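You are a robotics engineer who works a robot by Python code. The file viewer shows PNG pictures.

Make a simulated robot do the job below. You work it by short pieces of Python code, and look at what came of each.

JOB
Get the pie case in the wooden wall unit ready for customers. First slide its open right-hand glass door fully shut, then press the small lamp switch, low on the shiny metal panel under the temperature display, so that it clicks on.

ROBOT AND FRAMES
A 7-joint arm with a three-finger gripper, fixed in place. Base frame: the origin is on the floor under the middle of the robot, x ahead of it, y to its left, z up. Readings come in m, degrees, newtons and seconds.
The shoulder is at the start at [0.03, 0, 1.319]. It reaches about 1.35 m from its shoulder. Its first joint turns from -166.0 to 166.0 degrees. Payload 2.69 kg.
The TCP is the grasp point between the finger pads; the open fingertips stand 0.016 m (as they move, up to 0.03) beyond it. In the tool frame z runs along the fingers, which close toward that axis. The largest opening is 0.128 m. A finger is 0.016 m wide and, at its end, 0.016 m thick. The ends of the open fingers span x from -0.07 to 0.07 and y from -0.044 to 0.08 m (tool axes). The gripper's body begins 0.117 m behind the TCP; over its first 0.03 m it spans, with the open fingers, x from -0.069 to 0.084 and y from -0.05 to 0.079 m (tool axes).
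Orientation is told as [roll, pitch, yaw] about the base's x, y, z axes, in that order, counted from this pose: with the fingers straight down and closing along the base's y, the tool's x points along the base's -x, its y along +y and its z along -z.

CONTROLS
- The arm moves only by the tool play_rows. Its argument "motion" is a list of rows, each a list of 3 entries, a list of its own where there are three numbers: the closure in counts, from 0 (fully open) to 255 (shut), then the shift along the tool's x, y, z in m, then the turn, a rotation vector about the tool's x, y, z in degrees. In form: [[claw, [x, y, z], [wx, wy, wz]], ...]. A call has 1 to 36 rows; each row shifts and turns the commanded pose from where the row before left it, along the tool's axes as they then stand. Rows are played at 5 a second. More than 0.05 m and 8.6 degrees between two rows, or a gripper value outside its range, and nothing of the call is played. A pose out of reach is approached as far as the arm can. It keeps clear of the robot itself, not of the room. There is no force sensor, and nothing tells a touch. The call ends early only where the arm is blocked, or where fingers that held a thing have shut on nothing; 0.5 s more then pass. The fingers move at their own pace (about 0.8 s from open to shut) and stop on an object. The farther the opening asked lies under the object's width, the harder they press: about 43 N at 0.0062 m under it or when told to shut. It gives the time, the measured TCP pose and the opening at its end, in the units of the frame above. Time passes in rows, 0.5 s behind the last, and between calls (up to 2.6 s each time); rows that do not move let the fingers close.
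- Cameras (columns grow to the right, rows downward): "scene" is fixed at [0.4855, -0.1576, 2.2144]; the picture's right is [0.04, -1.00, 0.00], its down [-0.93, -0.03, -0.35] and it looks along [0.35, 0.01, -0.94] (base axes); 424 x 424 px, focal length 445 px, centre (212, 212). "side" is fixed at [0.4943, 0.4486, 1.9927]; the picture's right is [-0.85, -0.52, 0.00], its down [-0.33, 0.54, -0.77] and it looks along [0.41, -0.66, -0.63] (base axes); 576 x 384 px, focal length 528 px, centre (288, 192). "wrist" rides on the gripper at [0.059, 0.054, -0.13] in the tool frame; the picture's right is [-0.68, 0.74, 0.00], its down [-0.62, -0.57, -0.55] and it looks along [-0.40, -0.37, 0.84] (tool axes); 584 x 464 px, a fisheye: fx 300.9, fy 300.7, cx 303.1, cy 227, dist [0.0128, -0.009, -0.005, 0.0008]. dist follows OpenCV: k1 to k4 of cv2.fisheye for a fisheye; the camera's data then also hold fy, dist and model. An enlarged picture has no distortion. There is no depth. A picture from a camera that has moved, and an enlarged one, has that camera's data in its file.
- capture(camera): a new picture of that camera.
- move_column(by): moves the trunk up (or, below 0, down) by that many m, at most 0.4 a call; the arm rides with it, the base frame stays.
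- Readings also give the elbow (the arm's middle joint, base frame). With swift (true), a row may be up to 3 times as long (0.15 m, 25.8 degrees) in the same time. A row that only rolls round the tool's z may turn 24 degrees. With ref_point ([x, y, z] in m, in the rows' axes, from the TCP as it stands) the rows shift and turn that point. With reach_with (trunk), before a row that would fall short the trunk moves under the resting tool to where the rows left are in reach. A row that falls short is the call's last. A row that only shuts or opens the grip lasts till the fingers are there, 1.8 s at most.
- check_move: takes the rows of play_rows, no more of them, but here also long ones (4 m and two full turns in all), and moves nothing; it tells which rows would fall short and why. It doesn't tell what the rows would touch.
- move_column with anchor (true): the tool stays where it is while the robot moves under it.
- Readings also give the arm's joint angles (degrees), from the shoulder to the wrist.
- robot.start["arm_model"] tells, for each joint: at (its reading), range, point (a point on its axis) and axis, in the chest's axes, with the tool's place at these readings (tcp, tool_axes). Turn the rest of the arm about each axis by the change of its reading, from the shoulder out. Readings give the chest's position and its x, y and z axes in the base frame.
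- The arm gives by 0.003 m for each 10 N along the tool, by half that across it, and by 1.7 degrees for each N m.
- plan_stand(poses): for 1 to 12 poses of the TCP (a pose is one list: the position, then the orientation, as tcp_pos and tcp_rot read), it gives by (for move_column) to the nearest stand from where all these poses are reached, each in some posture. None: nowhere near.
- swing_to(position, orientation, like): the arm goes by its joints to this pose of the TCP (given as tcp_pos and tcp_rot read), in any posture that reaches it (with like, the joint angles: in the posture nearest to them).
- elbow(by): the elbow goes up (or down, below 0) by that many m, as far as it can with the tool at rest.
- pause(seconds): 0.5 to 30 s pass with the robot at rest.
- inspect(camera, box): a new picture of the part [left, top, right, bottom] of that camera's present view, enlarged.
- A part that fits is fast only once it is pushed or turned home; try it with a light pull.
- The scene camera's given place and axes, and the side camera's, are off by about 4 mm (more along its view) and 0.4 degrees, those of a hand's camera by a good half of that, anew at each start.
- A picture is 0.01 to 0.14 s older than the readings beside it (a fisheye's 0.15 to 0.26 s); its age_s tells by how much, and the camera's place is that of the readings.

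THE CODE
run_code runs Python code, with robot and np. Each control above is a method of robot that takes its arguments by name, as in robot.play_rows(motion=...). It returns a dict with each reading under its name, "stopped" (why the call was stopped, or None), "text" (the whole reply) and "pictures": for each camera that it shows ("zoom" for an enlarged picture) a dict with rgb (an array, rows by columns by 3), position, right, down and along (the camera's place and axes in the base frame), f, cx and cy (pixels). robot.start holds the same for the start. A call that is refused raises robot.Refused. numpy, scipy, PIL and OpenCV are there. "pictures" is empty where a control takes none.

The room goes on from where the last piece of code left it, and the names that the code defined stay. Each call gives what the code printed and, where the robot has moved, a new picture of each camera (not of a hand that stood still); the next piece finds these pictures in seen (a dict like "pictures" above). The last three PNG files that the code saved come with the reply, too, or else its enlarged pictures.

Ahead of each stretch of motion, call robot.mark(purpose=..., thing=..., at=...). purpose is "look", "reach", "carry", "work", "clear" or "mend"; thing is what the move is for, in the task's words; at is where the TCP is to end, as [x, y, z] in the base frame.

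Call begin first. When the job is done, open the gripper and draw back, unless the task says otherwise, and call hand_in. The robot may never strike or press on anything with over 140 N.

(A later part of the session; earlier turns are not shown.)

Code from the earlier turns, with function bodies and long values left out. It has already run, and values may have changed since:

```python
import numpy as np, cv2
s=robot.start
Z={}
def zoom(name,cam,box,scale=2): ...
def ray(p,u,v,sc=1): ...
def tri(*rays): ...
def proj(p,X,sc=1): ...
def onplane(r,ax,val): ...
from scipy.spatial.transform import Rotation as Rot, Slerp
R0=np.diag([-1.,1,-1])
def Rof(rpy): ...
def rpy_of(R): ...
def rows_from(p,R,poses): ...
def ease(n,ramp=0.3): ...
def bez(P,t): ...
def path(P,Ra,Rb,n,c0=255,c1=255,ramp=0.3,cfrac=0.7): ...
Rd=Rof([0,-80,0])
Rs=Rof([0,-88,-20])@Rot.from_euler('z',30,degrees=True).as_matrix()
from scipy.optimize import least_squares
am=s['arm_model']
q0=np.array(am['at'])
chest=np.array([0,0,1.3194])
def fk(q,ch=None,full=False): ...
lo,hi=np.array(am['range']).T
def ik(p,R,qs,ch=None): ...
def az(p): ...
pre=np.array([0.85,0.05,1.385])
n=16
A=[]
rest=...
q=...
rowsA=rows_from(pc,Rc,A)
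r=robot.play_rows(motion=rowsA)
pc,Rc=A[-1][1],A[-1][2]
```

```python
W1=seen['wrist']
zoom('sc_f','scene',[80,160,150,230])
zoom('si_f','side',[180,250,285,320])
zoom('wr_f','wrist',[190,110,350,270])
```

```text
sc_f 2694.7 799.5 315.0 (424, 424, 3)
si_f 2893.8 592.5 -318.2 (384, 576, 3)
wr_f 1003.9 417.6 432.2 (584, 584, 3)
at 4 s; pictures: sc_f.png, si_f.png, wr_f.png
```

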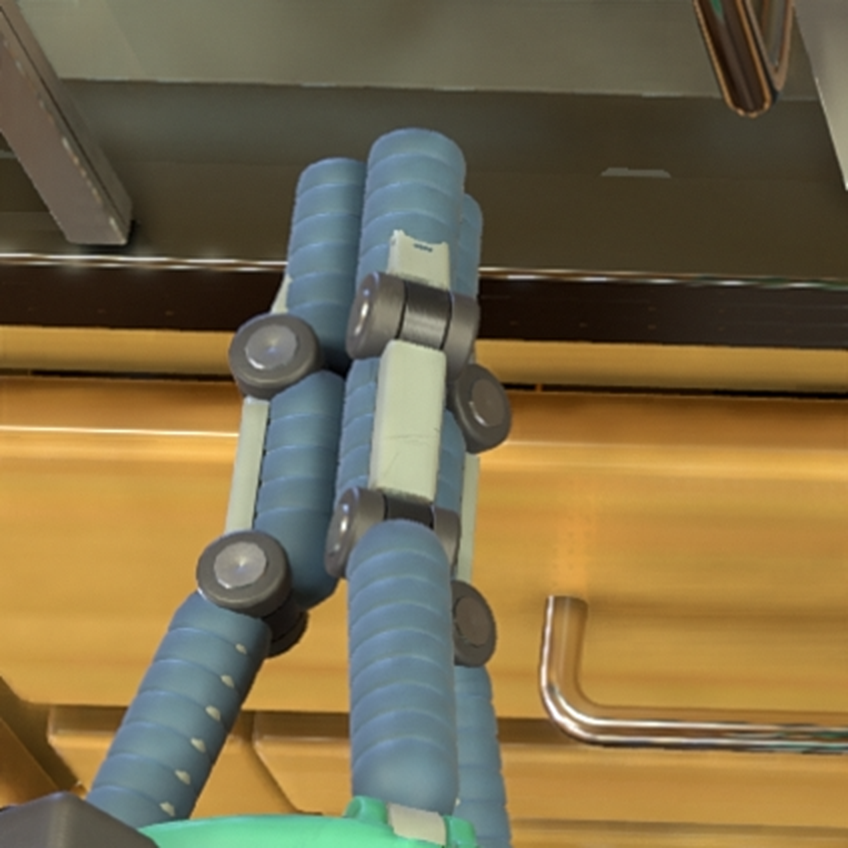

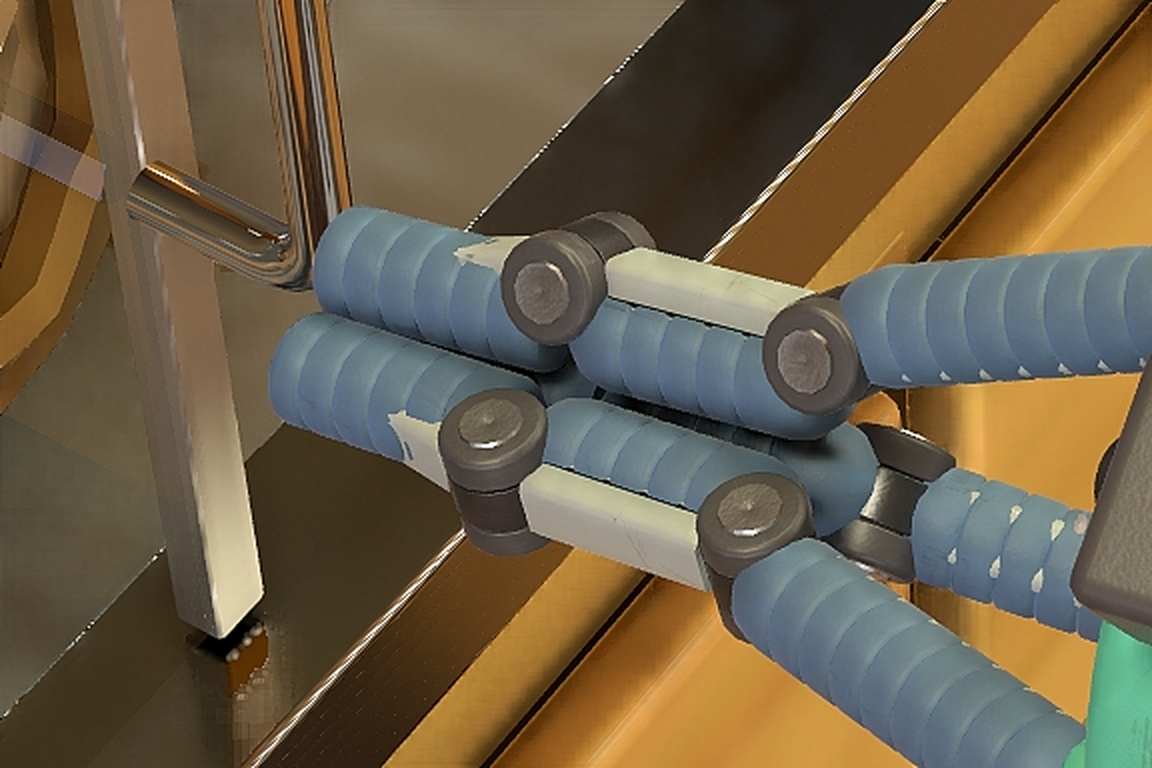

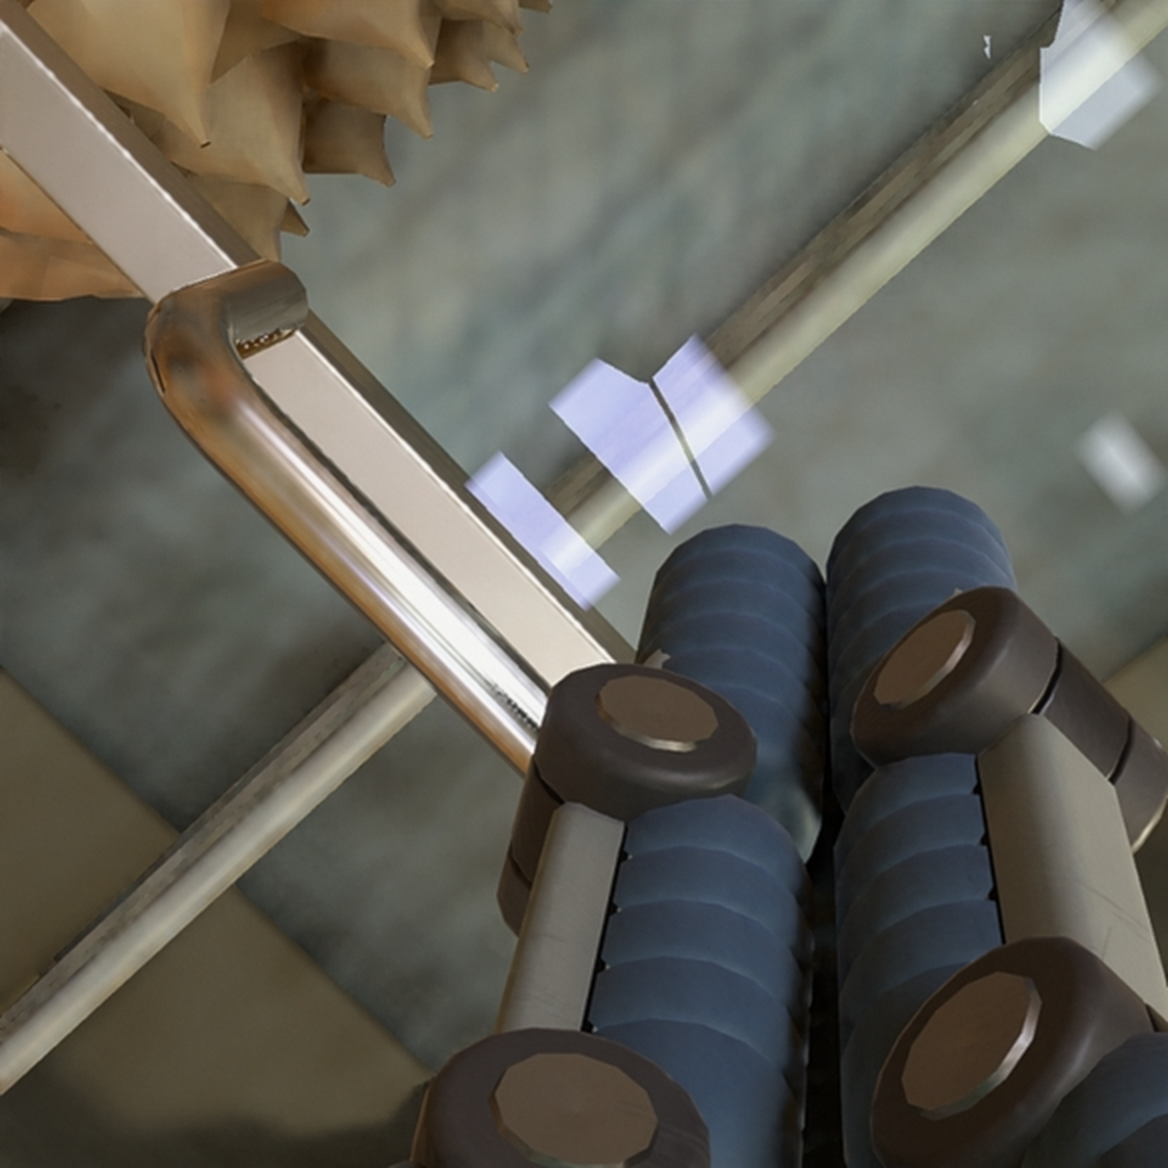

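```python
def tool(X): return Rc.T@(X-pc)
for k,(a,b) in {'top tip':((418,140),(328,255)),'left tip':((338,168),(287,363)),'left knuckle1':((271,347),(492,421)),'left knuckle2':((240,565),(751,508)),'top knuckle1':((361,315),(541,292)),'top knuckle2':((342,531),(803,360))}.items():
    X,e=tri(ray(Z['sc_f'],*a,2),ray(Z['si_f'],*b,2)); print(k,X,e,tool(X))
print('low root',proj(Z['wr_f'],[0.9531,0.0122,1.3251],2), onplane(ray(Z['wr_f'],272,297,2),0,0.953))
zoom('wr_b','wrist',[110,40,180,110])
zoom('wr_s1','wrist',[5,245,95,335])
zoom('wr_t','wrist',[465,200,565,300])
```

```text
top tip [0.8752 0.0547 1.3958] [0.0006, 0.0006] [-0.015   0.0031  0.0232]
left tip [0.872  0.069  1.3899] [0.0009, 0.0009] [-0.0088  0.0177  0.0219]
left knuckle1 [0.8329 0.0723 1.4048] [0.0003, 0.0003] [-0.0168  0.0233 -0.0189]
left knuckle2 [0.7921 0.0707 1.4115] [0.0001, 0.0001] [-0.0163  0.0242 -0.0603]
top knuckle1 [0.836  0.0562 1.4125] [0.0001, 0.0001] [-0.0247  0.007  -0.0182]
top knuckle2 [0.7955 0.0529 1.42  ] [0.0002, 0.0002] [-0.0251  0.0062 -0.0594]
low root [341.0982 326.8229] [0.953  0.0084 1.317 ]
wr_b 1350.4 1201.0 1167.2 (584, 584, 3)
wr_s1 696.1 1158.2 57.0 (584, 584, 3)
wr_t 939.0 -559.9 189.8 (584, 584, 3)
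at 4 s; pictures: wr_b.png, wr_s1.png, wr_t.png
```

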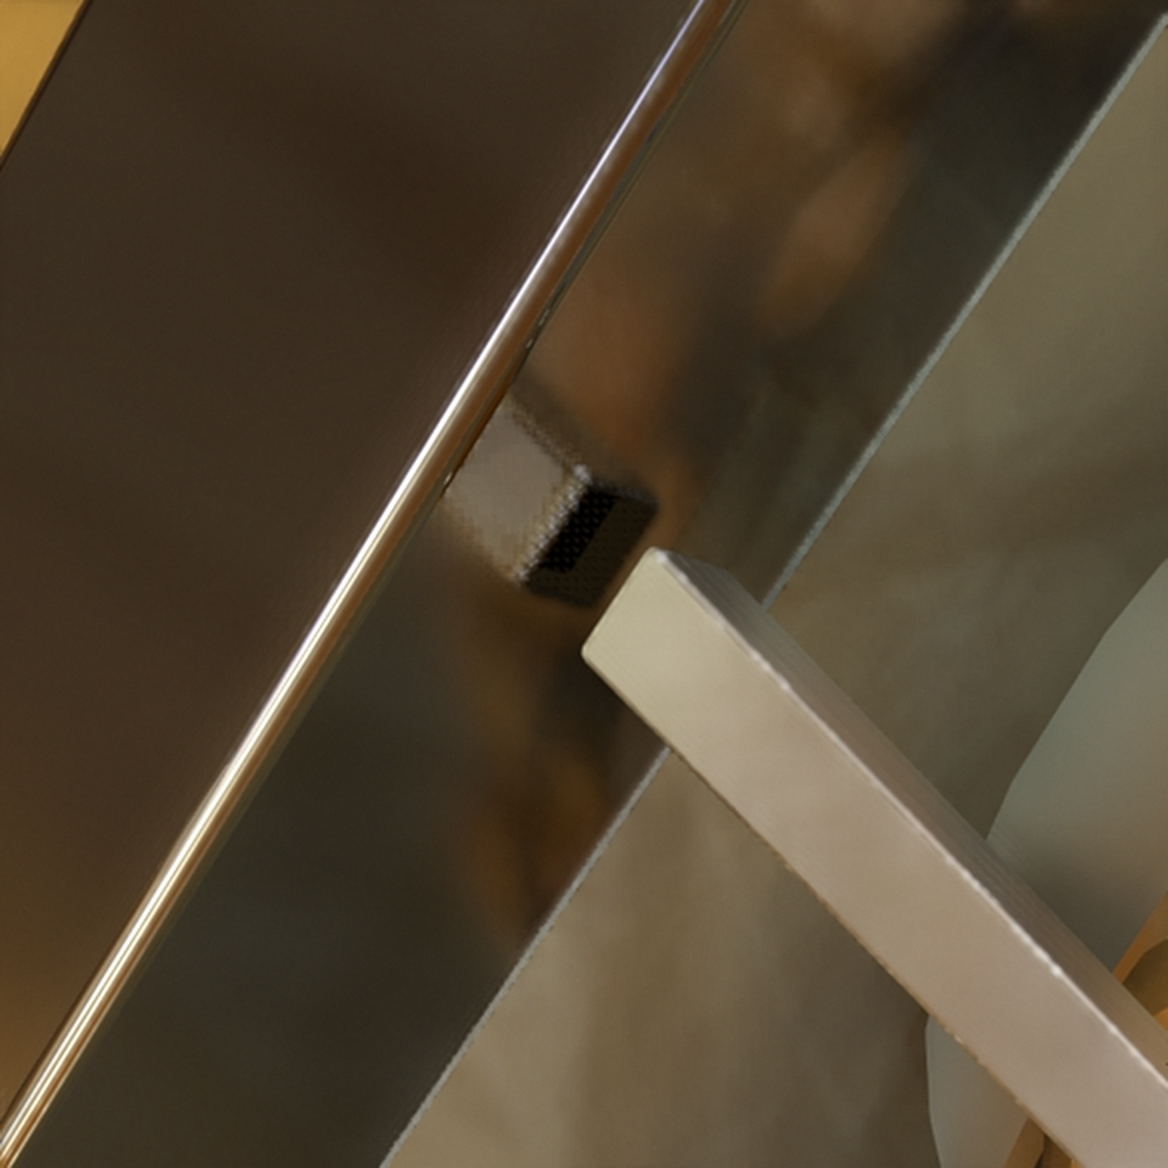

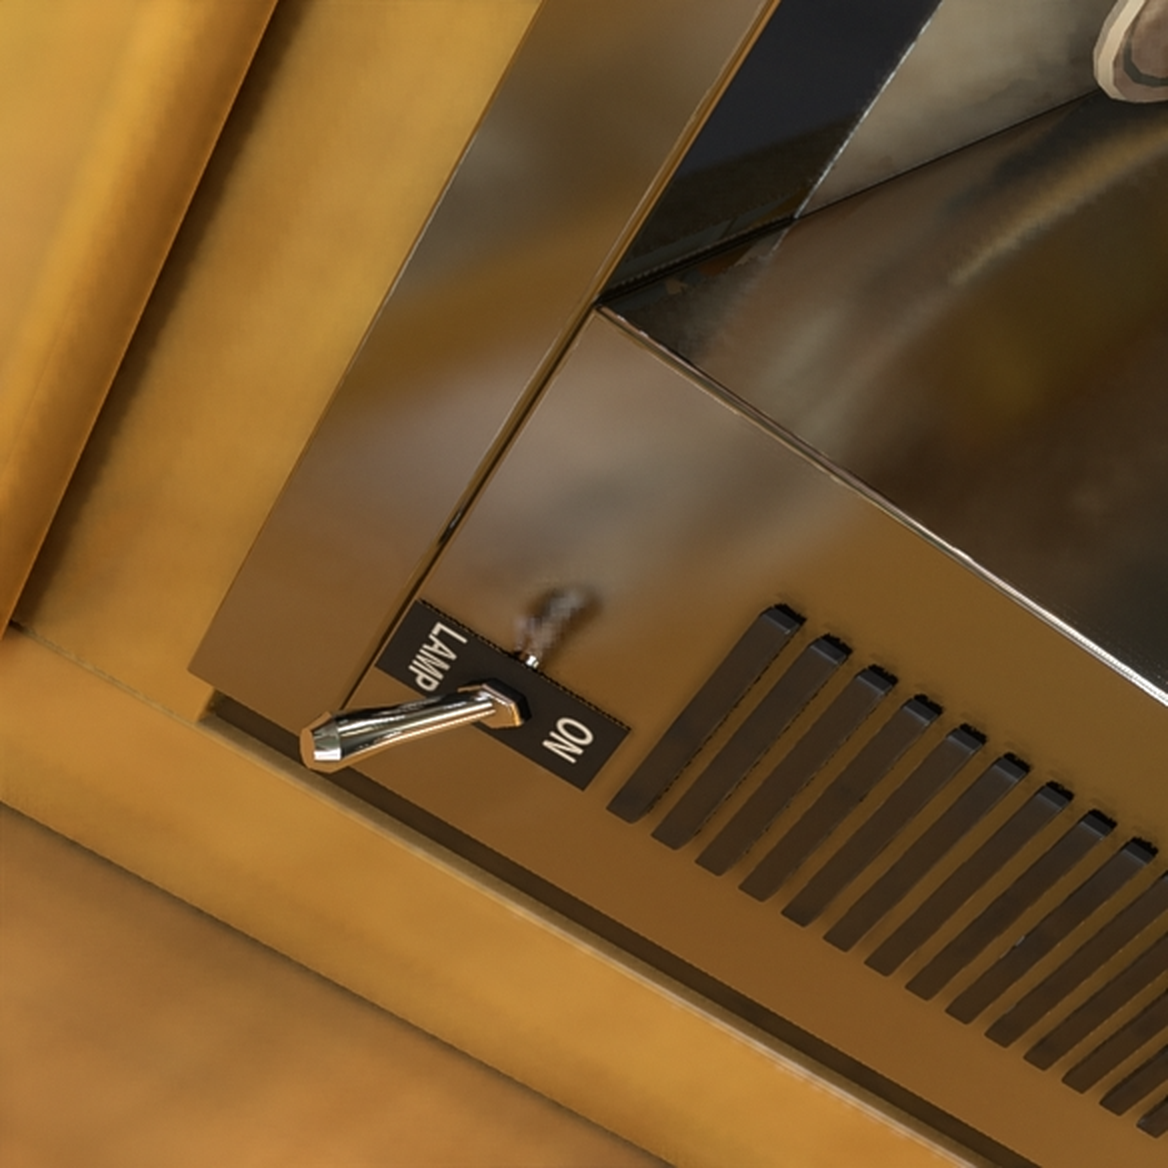

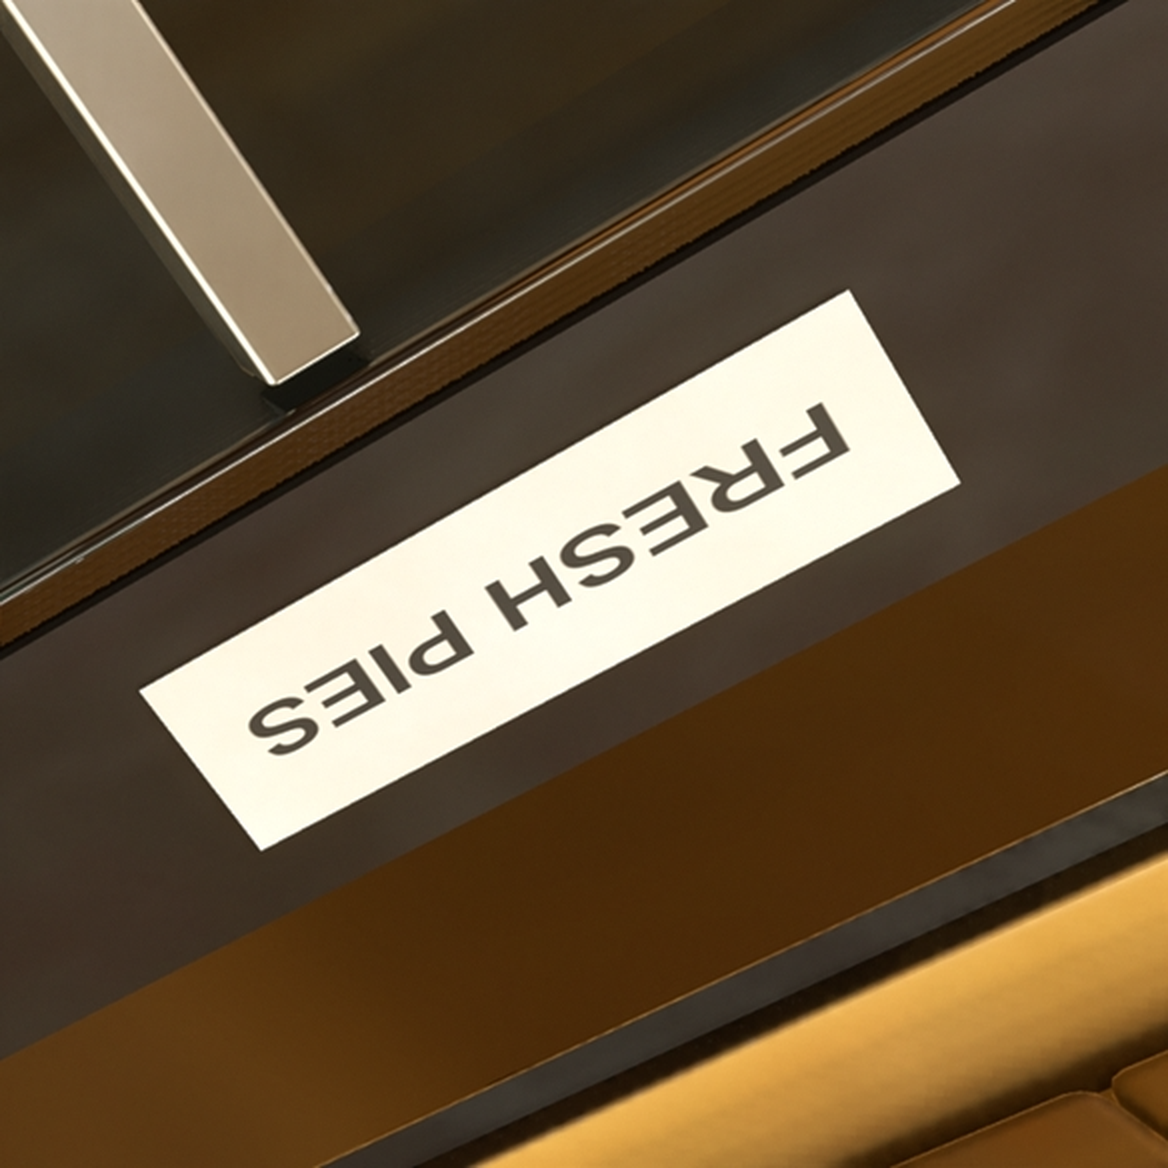

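```python
zoom('sc_t','scene',[0,65,70,135])
zoom('si_t','side',[45,170,150,245])
zoom('sc_j2','scene',[235,100,335,200])
```

```text
sc_t 2694.7 1284.1 890.4 (424, 424, 3)
si_t 2700.9 1263.4 112.6 (384, 576, 3)
sc_j2 1886.3 -97.5 474.9 (424, 424, 3)
at 4 s; pictures: sc_t.png, si_t.png, sc_j2.png
```

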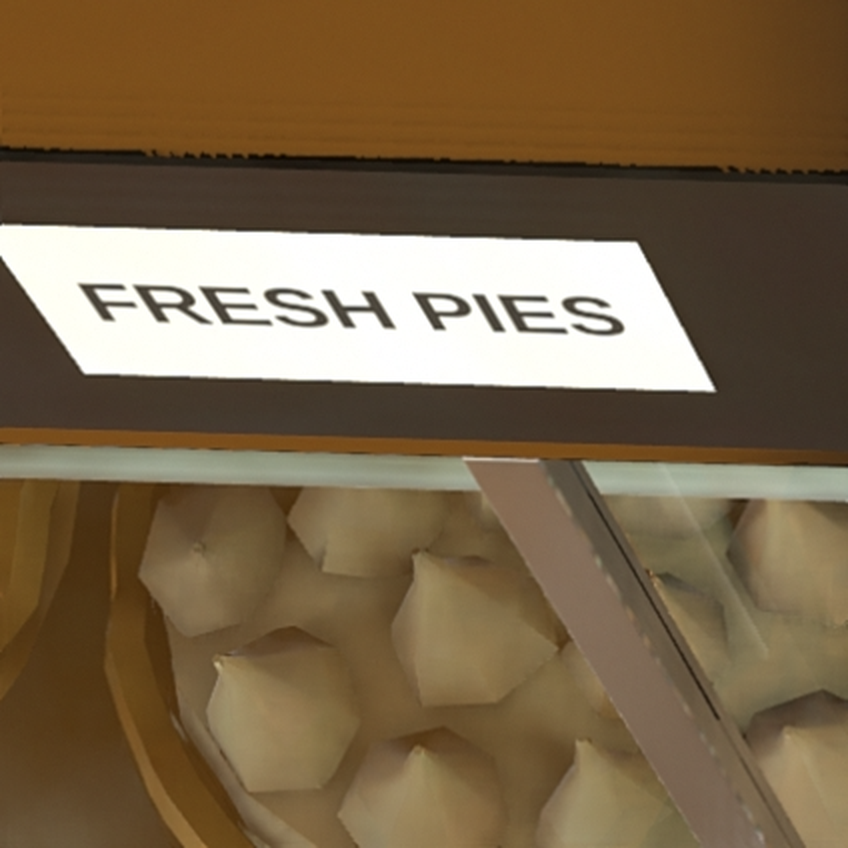

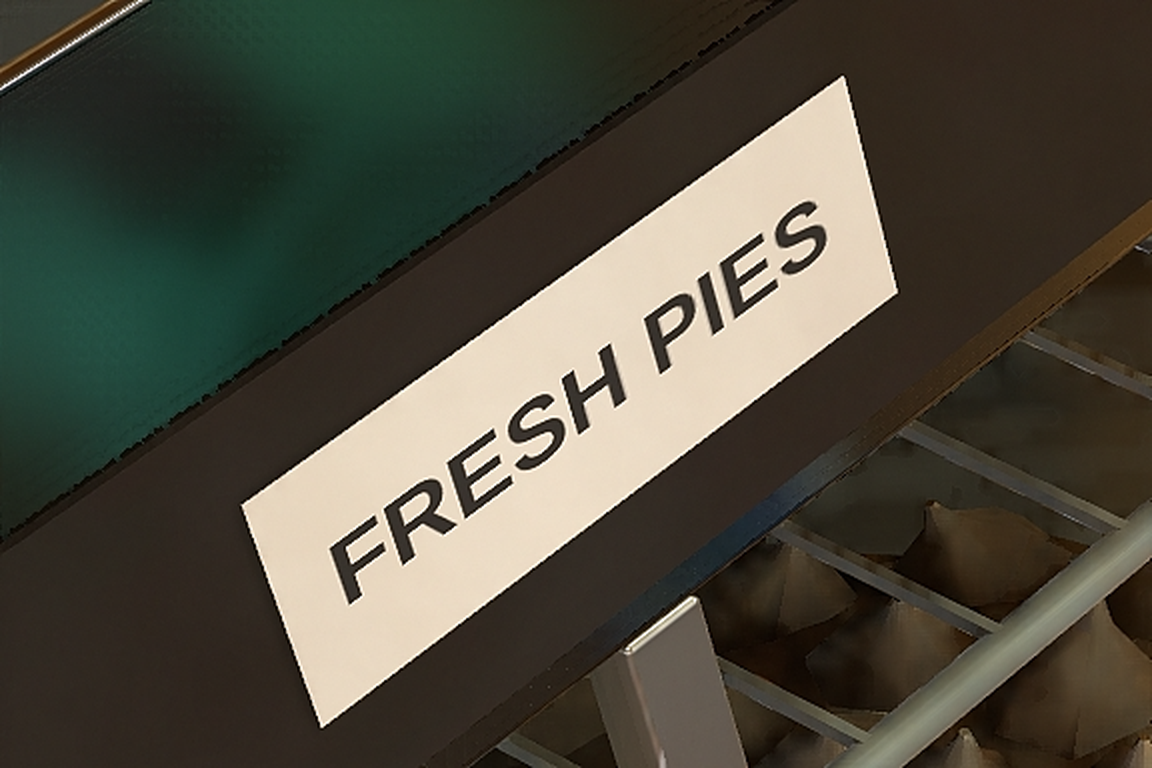

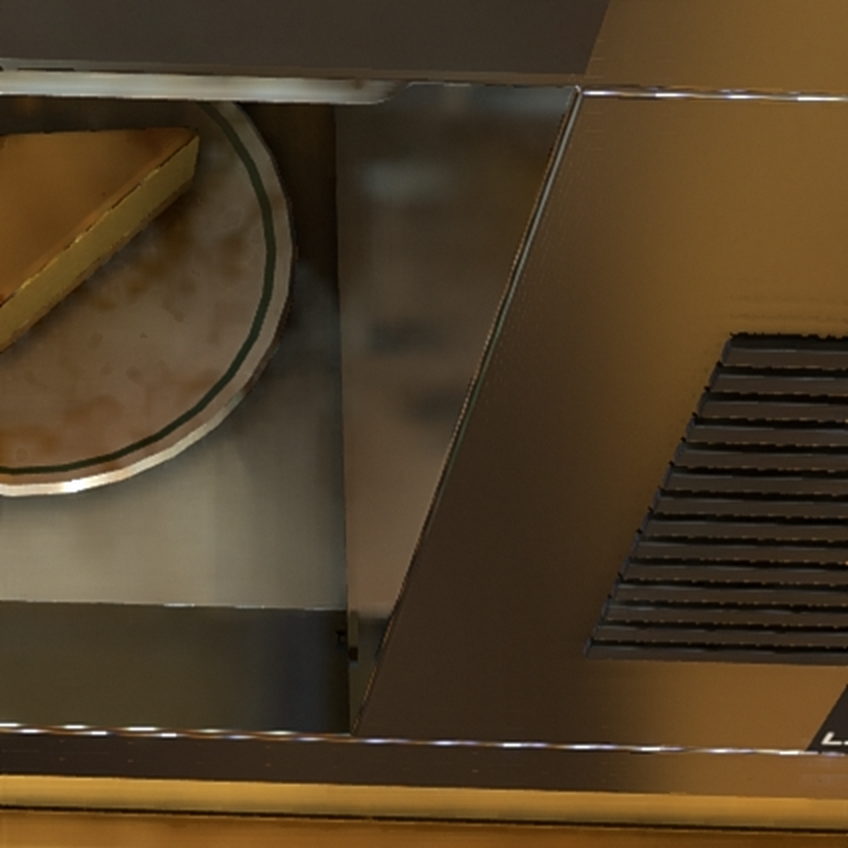

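```python
def camid(n): return {'sc':0,'si':1,'wr':2}[n[:2]]
def corr(p,d):
    M=np.array([p['right'],p['down'],p['along']],float).T
    U,_,Vt=np.linalg.svd(M); M=U@Vt
    M2=M@Rot.from_rotvec(d[3:]).as_matrix()
    q={k:v for k,v in p.items() if k!='rgb'}
    q['position']=np.array(p['position'])+M@d[:3]; q['right'],q['down'],q['along']=M2.T
    return q
obs={
'stileFL':[('sc_h2',457,707),('si_h2',559,686),('wr_b',655,549)],
'stileFR':[('sc_h2',516,708),('si_h2',586,655),('wr_b',583,652)],
'plTL':[('sc_s2',358,270),('si_s2',494,308),('wr_s',692,714),('wr_s1',629,728)],
'plTR':[('sc_s2',611,279),('si_s2',634,163),('wr_s',501,830),('wr_s1',586,790)],
'plBL':[('sc_s2',254,435),('si_s2',476,663),('wr_s',704,409),('wr_s1',417,599)],
'tip':[('sc_s2',415,562),('si_s2',735,562),('wr_s',488,450),('wr_s1',309,747)],
'root':[('sc_s2',428,378),('si_s2',575,428),('wr_s',591,600),('wr_s1',489,706)],
'signBR':[('sc_t',716,392),('si_t',897,292),('wr_t',139,690)],
'signTR':[('sc_t',638,242),('si_t',844,76),('wr_t',261,851)],
'signBL':[('sc_t',84,374),('si_t',321,728),('wr_t',849,290)],
'signTL':[('si_t',242,505),('wr_t',960,482)],
'jambB':[('sc_j2',354,734),('si_all',493,650),('wr_s1',597,304)],
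'jambT':[('sc_j2',578,89),('si_all',500,177)],
'hlow':[('sc_h2',374,424),('si_h2',511,400),('wr_f',272,297)],
'htop':[('sc_h2',278,84),('si_h2',455,72),('wr_h',750,603)],
'ftop':[('sc_f',418,140),('si_f',328,255)],
'fleft':[('sc_f',338,168),('si_f',287,363)],
}
loose={'tip':3,'root':3,'hlow':3,'htop':3,'ftop':3,'fleft':3,'jambB':2,'jambT':2}
p1,R1=pc.copy(),Rc.copy()
def bundle(obs,extra=None):
    names=list(obs)
    X0=np.array([tri(*[ray(Z[n],u,v,2) for n,u,v in obs[k]])[0] for k in names])
    def f(x):
        D=x[:18].reshape(3,6); X=dict(zip(names,x[18:].reshape(-1,3))); res=[]
        C={}
        for k in names:
            for n,u,v in obs[k]:
                if n not in C: C[n]=corr(Z[n],D[camid(n)])
                o,d=ray(C[n],u,v,2); res+=list(np.cross(X[k]-o,d)/((0.0007 if n[:2]=='wr' else 0.0004)*loose.get(k,1)))
        for i,sg in enumerate([1,1,0.55]): res+=list(D[i]/(sg*np.array([.003,.003,.006,.005,.005,.005])))
        res+=list(((R1.T@(X['ftop']-p1))[:2]-[-0.008,-0.0046])/0.0015)
        res+=list(((R1.T@(X['fleft']-p1))[:2]-[0,0.0092])/0.0015)
        if extra: res+=list(extra(X))
        return np.array(res)
    r=least_squares(f,np.r_[np.zeros(18),X0.ravel()],x_scale=0.001)
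    D=r.x[:18].reshape(3,6); X=dict(zip(names,r.x[18:].reshape(-1,3)))
    sd=np.sqrt(np.diag(np.linalg.inv(r.jac.T@r.jac)))[18:].reshape(-1,3)
    print('cost',r.cost,'max',abs(r.fun).max()); print(D)
    for k,e in zip(names,sd): print(k,X[k],e)
    return D,X
D,X=bundle(obs)
print('tips in tool',R1.T@(X['ftop']-p1),R1.T@(X['fleft']-p1))
def cr(n,u,v,sc=2): return ray(corr(Z[n],D[camid(n)]),u,v,sc)
# vertical bar: intersect the rays in plan
def plan_x(*rs):
    return tri(*[(np.r_[o[:2],0],np.r_[d[:2],0]/np.linalg.norm(d[:2])) for o,d in rs])
print('bar',plan_x(cr('sc_h2',308,470),cr('si_h2',606,290),cr('wr_f',370,560)))
```

```text
cost 8.53070334633303 max 1.340631310381259
[[ 0.0014  0.0015  0.0037  0.0002  0.0067  0.0026]
 [ 0.001   0.0002  0.0009  0.0015  0.0009 -0.0041]
 [-0.0007  0.0015 -0.0029 -0.0023 -0.0032  0.0011]]
stileFL [0.9559 0.0043 1.2054] [0.0014 0.0012 0.0019]
stileFR [ 0.956  -0.0071  1.2057] [0.0014 0.0012 0.0019]
plTL [ 0.9377 -0.4428  1.2595] [0.0011 0.0022 0.0019]
plTR [ 0.937  -0.4775  1.2604] [0.0011 0.0024 0.002 ]
plBL [ 0.9369 -0.4422  1.2049] [0.0011 0.0022 0.0022]
tip [ 0.9112 -0.4599  1.2194] [0.0015 0.0027 0.0027]
root [ 0.934  -0.4597  1.2321] [0.0016 0.0027 0.0026]
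signBR [0.9352 0.1158 1.5593] [0.0011 0.001  0.0011]
signTR [0.9352 0.1158 1.5935] [0.0011 0.001  0.0012]
signBL [0.9351 0.2062 1.5592] [0.0012 0.0011 0.0012]
signTL [0.9351 0.2062 1.5932] [0.0013 0.0012 0.0013]
jambB [ 0.9387 -0.3112  1.2026] [0.0013 0.0019 0.0023]
jambT [ 0.9384 -0.3107  1.5365] [0.0014 0.002  0.0016]
hlow [0.957  0.0046 1.3161] [0.0017 0.0014 0.0021]
htop [0.9579 0.0048 1.4255] [0.0018 0.0014 0.0019]
ftop [0.8782 0.0476 1.3881] [0.0016 0.0011 0.0013]
fleft [0.8755 0.0617 1.3809] [0.0016 0.0011 0.0014]
tips in tool [-0.0079 -0.0041  0.027 ] [-0.0005  0.0102  0.0265]
bar (array([0.9197, 0.0047, 0.    ]), [0.0001, 0.0001, 0.0001])
at 4 s; pictures: none, as the robot has not moved
```

```python
def go(poses,purpose,thing):
    global pc,Rc
    rows=rows_from(pc,Rc,poses)
    robot.mark(purpose=purpose,thing=thing,at=[round(float(v),4) for v in poses[-1][1]])
    r=robot.play_rows(motion=rows); print(r['text'],r['stopped'])
    pc,Rc=poses[-1][1],poses[-1][2]
    print('commanded',pc,rpy_of(Rc))
    return r
r=go(path([pc,[0.90,0.05,1.375],[0.910,0.031,1.373]],Rc,Rd,6,ramp=0.4),'reach','handle of the right-hand glass door')
zoom('sc_f2','scene',[95,120,165,190])
zoom('si_f2','side',[155,205,260,290])
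zoom('wr_f2','wrist',[190,110,350,270])
```

```text
t: 5.4
tcp_pos: [0.9098, 0.0295, 1.373]
tcp_rot: [-0.3, -79.9, 0.3]
opening: 0.0024
joint angles: [-2.8, 3.3, 38.1, 96.7, 4.2, -38.1, -2.9]
elbow: [0.2609, 0.0123, 1.7709]
joints allow a turn about the tool's z of: [170.0, -170.0]
trunk travel left (down, up): [-0.266, 0.084]
chest position: [-0.0001, 0.0001, 1.3195]
chest axes: [[1.0, -0.0002, -0.0001], [0.0002, 1.0, 0.0], [0.0001, 0.0, 1.0]] None
commanded [0.91  0.031 1.373] [ -0. -80.   0.]
sc_f2 2694.7 708.7 557.3 (424, 424, 3)
si_f2 2383.1 651.7 -58.7 (384, 576, 3)
wr_f2 1003.9 417.6 432.2 (584, 584, 3)
at 5 s; pictures: scene, wrist, side, sc_f2.png, si_f2.png, wr_f2.png
```

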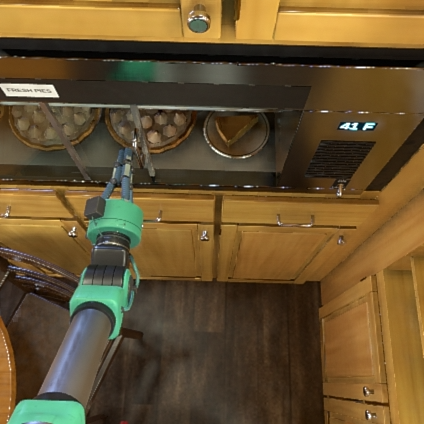

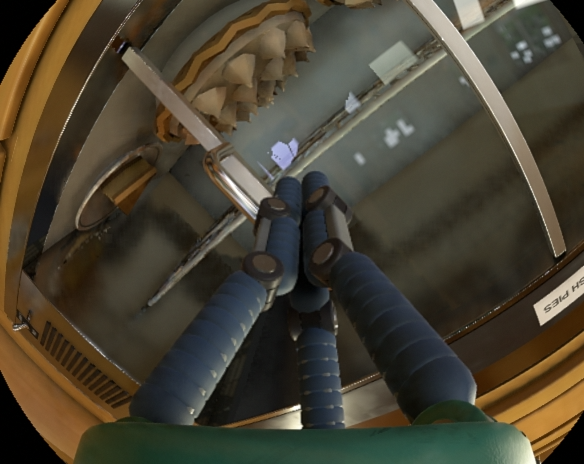

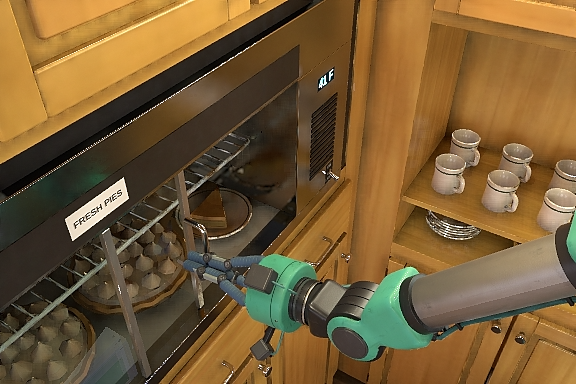

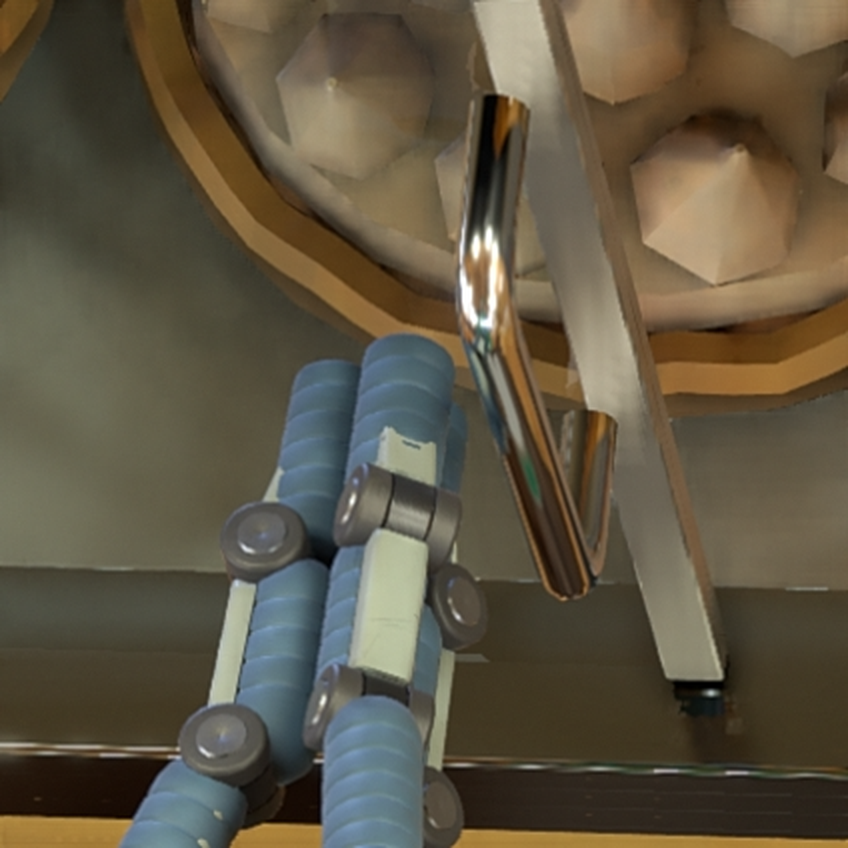

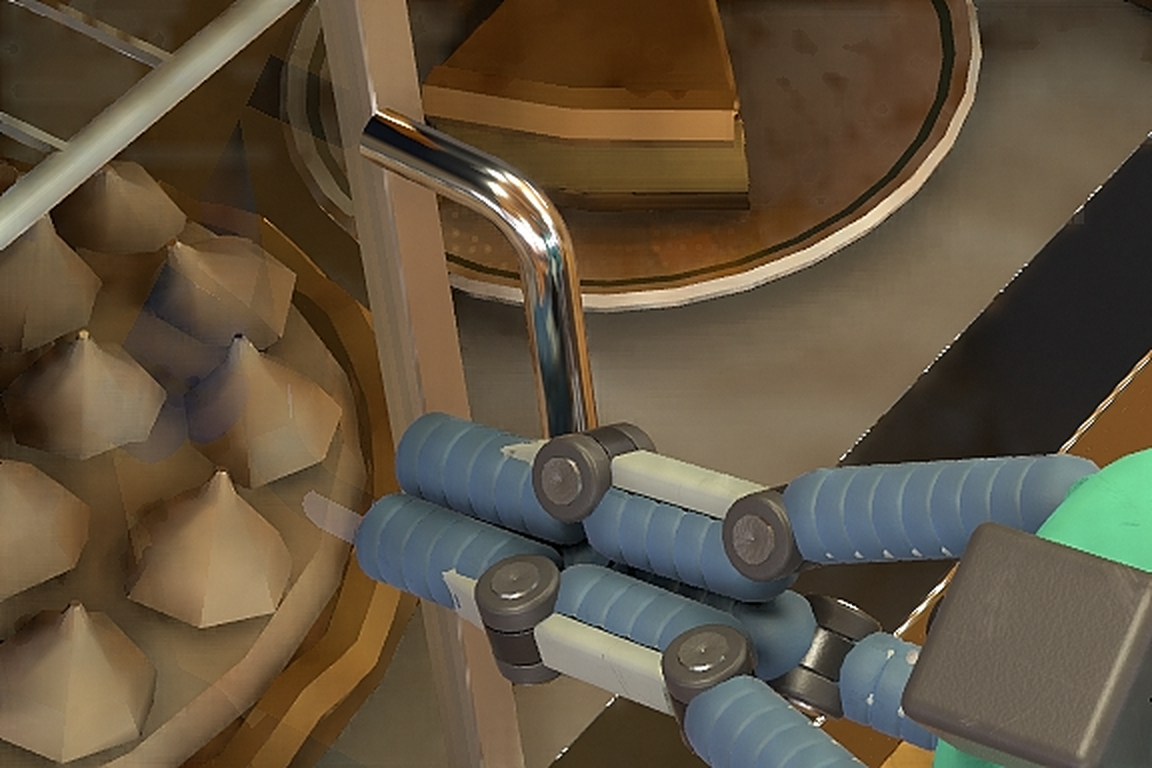

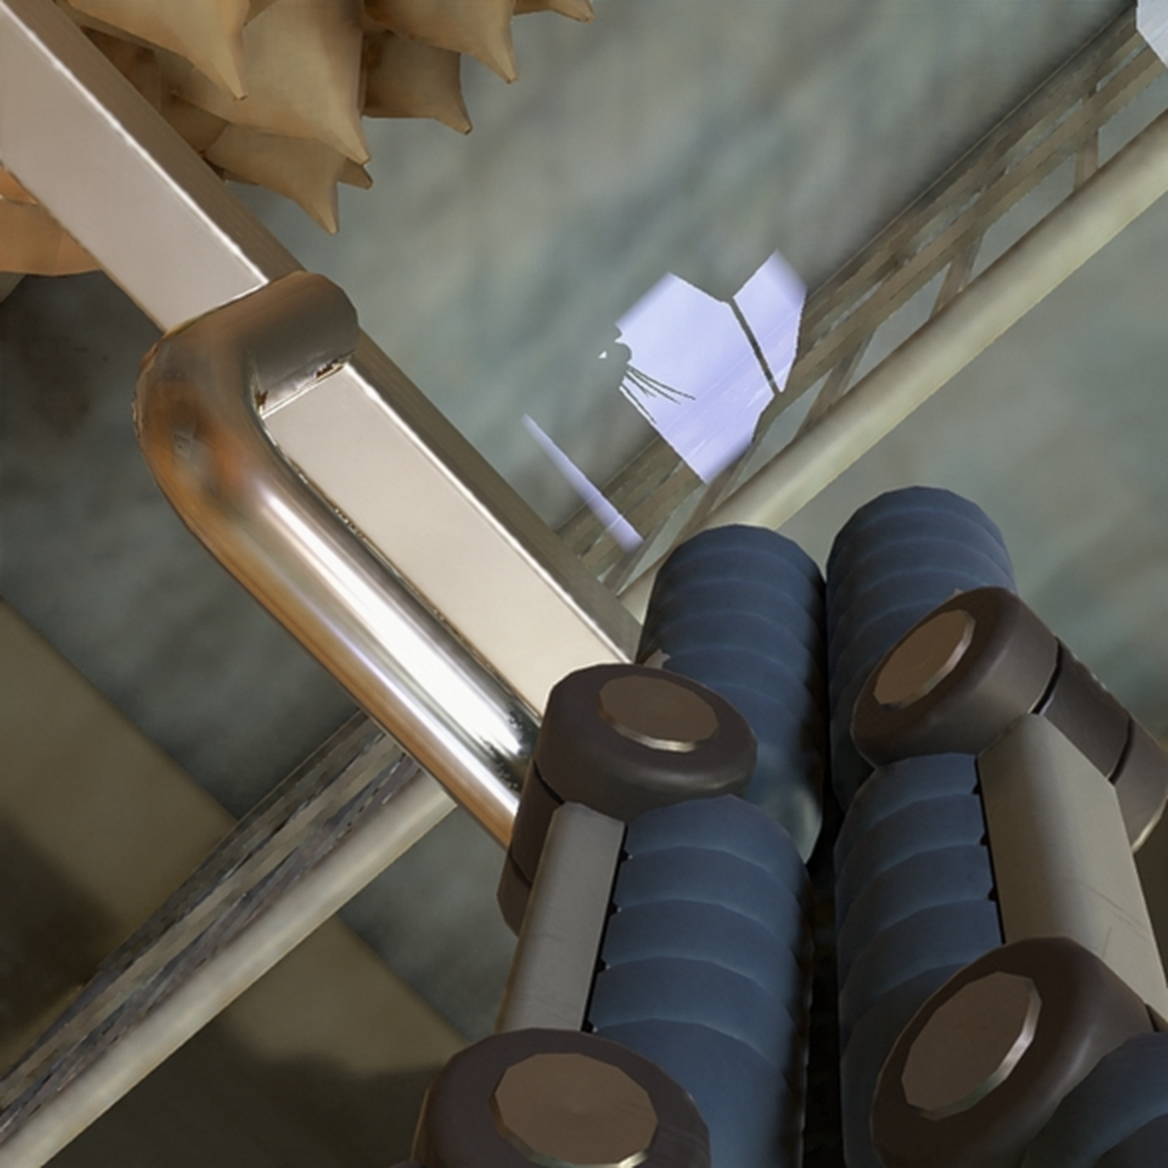

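```python
end=np.array([0.912,-0.280,1.373])
steps=np.array([3,5,7,11,15,19]+[21]*9+[18,14,10,7,5,3.5,2.5,2]); 
T=np.cumsum(steps)/steps.sum(); print(steps.sum())
B=[(255,pc+(end-pc)*t,Rd) for t in T]
ck=robot.check_move(motion=rows_from(pc,Rc,B))['text']; print(ck)
if 'every row' in ck:
    r=go(B,'work','right-hand glass door')
    zoom('sc_j3','scene',[235,100,335,200])
    zoom('si_j3','side',[220,75,380,235])
    zoom('wr_j3','wrist',[80,20,320,260])
```

```text
311.0
every row is in reach
t: 10.1
tcp_pos: [0.9101, -0.2786, 1.3729]
tcp_rot: [-0.5, -80.1, 0.6]
opening: 0.0024
joint angles: [24.8, 10.9, 33.9, 90.8, -38.6, -41.5, 26.2]
elbow: [0.2859, -0.114, 1.7528]
joints allow a turn about the tool's z of: [150.0, -220.0]
trunk travel left (down, up): [-0.266, 0.084]
chest position: [-0.0004, 0.0005, 1.3195]
chest axes: [[1.0, -0.0002, 0.0002], [0.0002, 1.0, -0.0003], [-0.0002, 0.0003, 1.0]] None
commanded [ 0.912 -0.28   1.373] [  0. -80.   0.]
sc_j3 1886.3 -97.5 474.9 (424, 424, 3)
si_j3 1266.0 259.2 280.8 (384, 576, 3)
wr_j3 470.8 552.2 516.5 (584, 584, 3)
at 10 s; pictures: scene, wrist, side, sc_j3.png, si_j3.png, wr_j3.png
```

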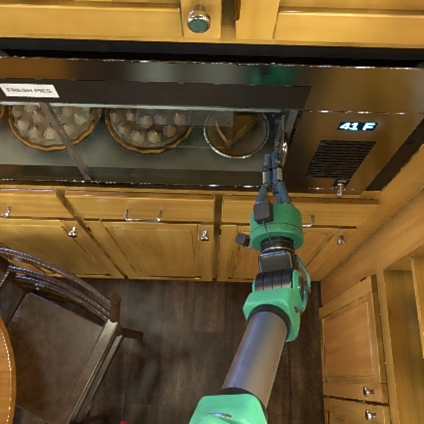

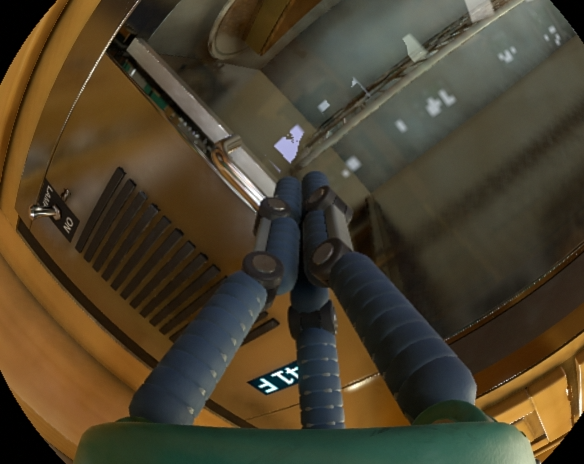

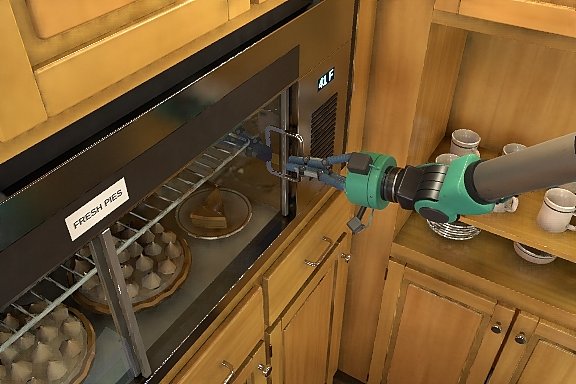

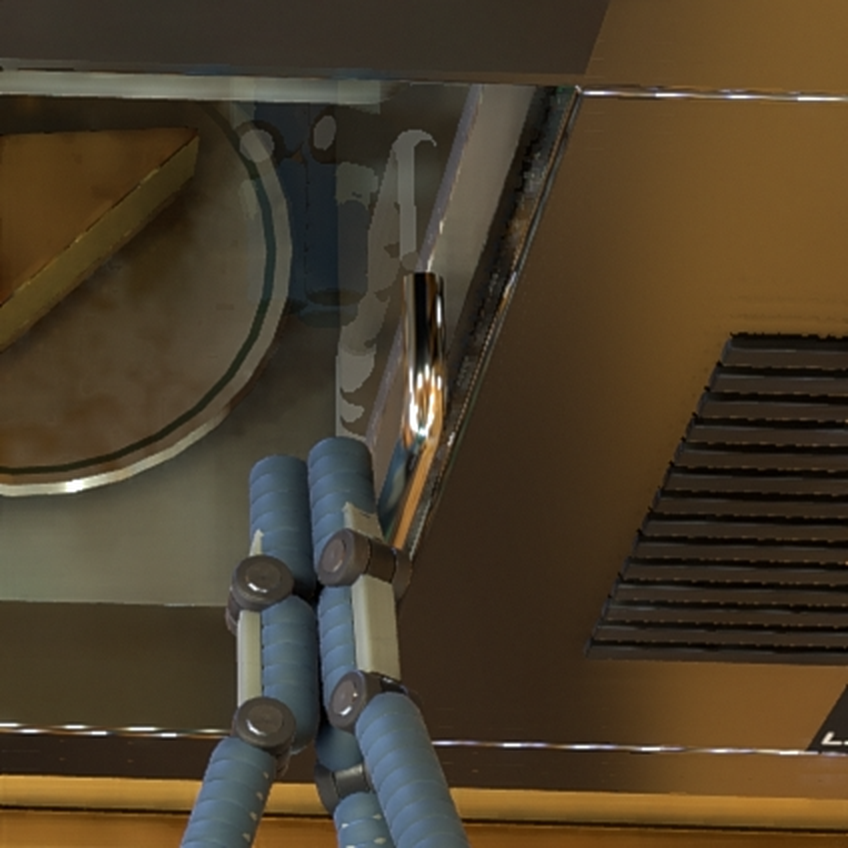

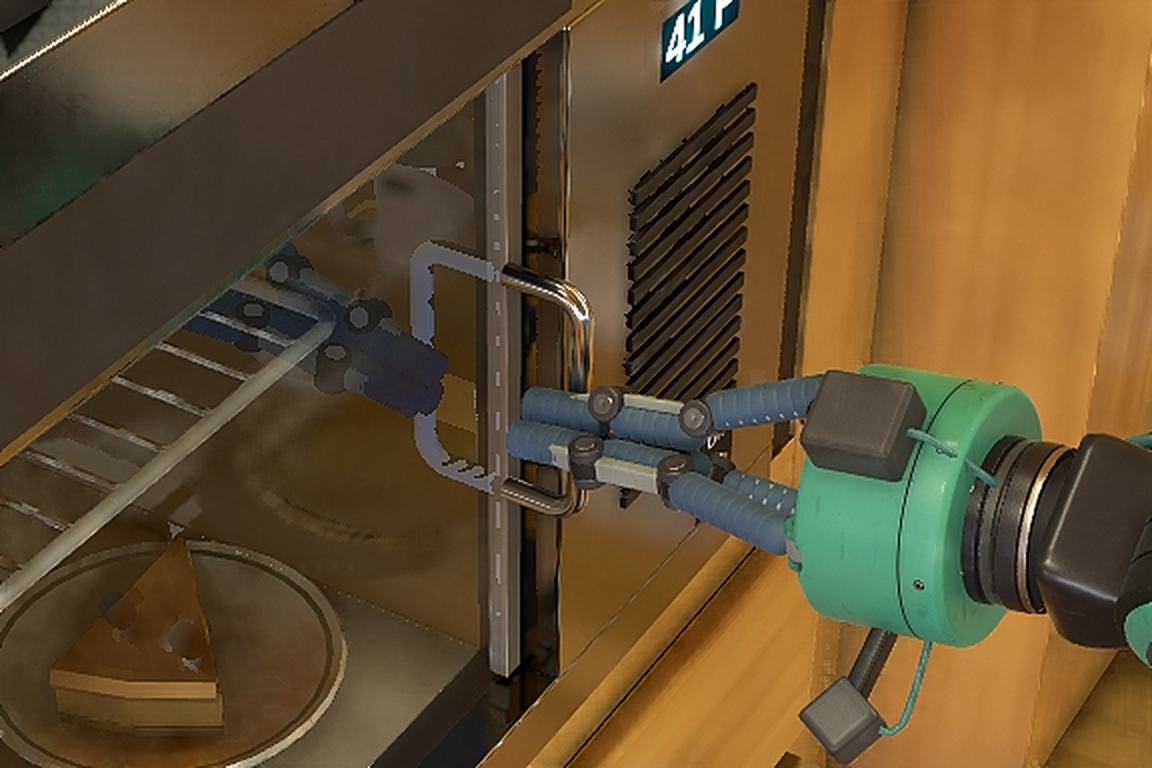

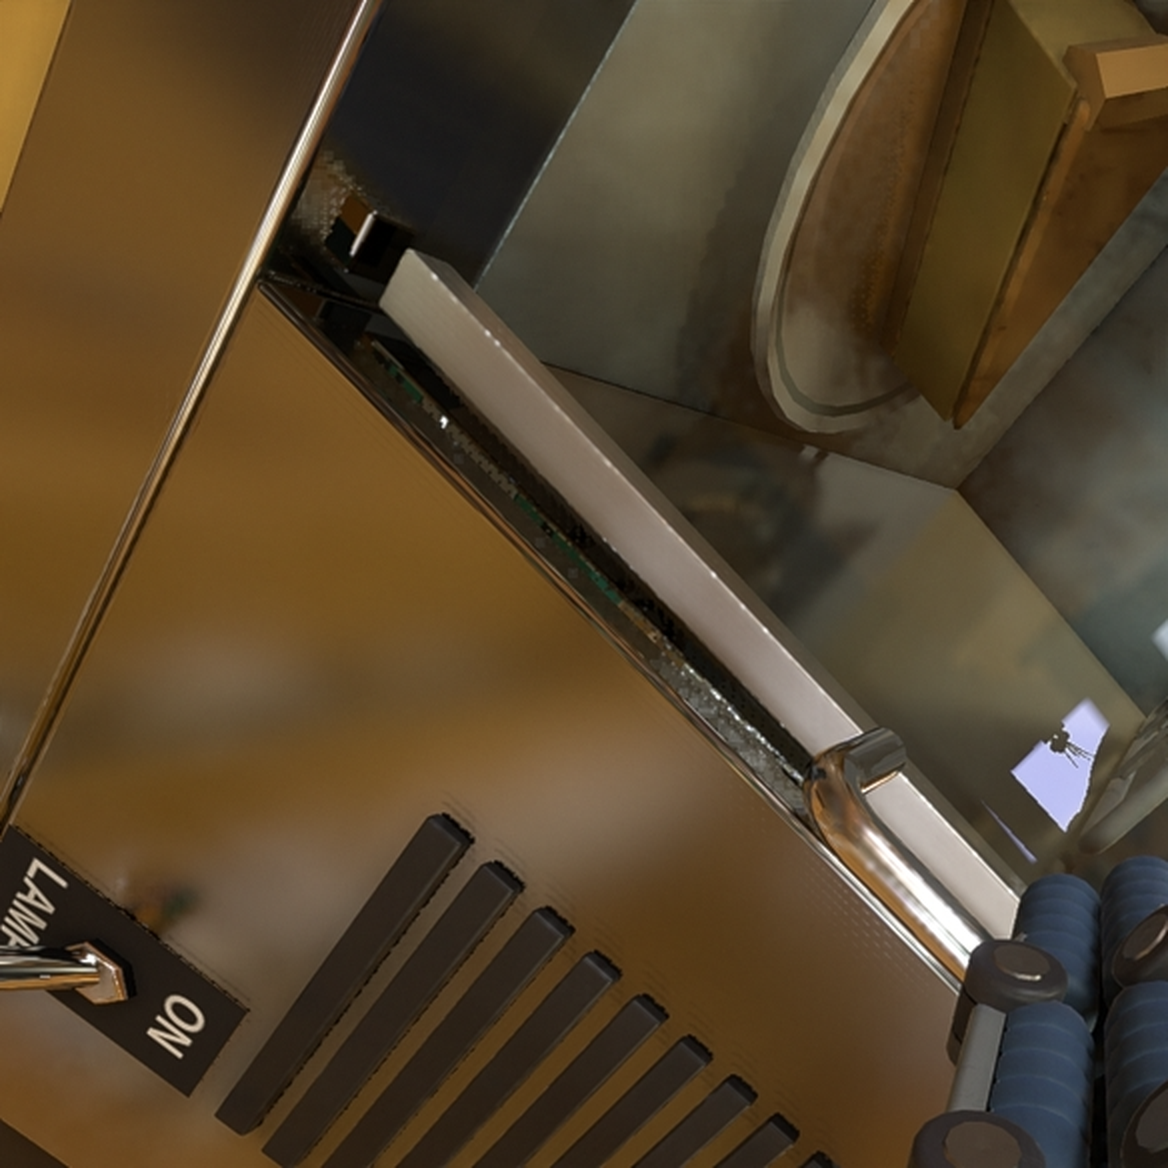

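```python
print('stile FL',onplane(cr('wr_j3',409,249),0,0.9575),'FR',onplane(cr('wr_j3',379,303),0,0.9575),'jamb',onplane(cr('wr_j3',260,282),0,0.9387))
print('FL',tri(cr('wr_j3',409,249),cr('si_j3',508,677)),'FR',tri(cr('wr_j3',379,303),cr('si_j3',520,663)))
print('htop',tri(cr('sc_j3',422,277),cr('si_j3',505,271)))
print('FR edge in scene',onplane(cr('sc_j3',536,88),0,0.9575))
zoom('wr_j4','wrist',[95,20,165,90])
zoom('si_j4','side',[262,185,322,225])
zoom('wr_s3','wrist',[15,170,95,250])
```

```text
stile FL [ 0.9575 -0.2973  1.2033] FR [ 0.9575 -0.3083  1.2031] jamb [ 0.9387 -0.3125  1.2009]
FL (array([ 0.9566, -0.2971,  1.2043]), [0.0004, 0.0004]) FR (array([ 0.9571, -0.3085,  1.2039]), [0.0006, 0.0006])
htop (array([ 0.9573, -0.2957,  1.4281]), [0.0002, 0.0002])
FR edge in scene [ 0.9575 -0.3081  1.5075]
wr_j4 1138.6 1191.2 1186.1 (584, 584, 3)
si_j4 5064.2 249.6 67.2 (384, 576, 3)
wr_s3 935.7 1355.5 372.9 (584, 584, 3)
at 10 s; pictures: wr_j4.png, si_j4.png, wr_s3.png
```

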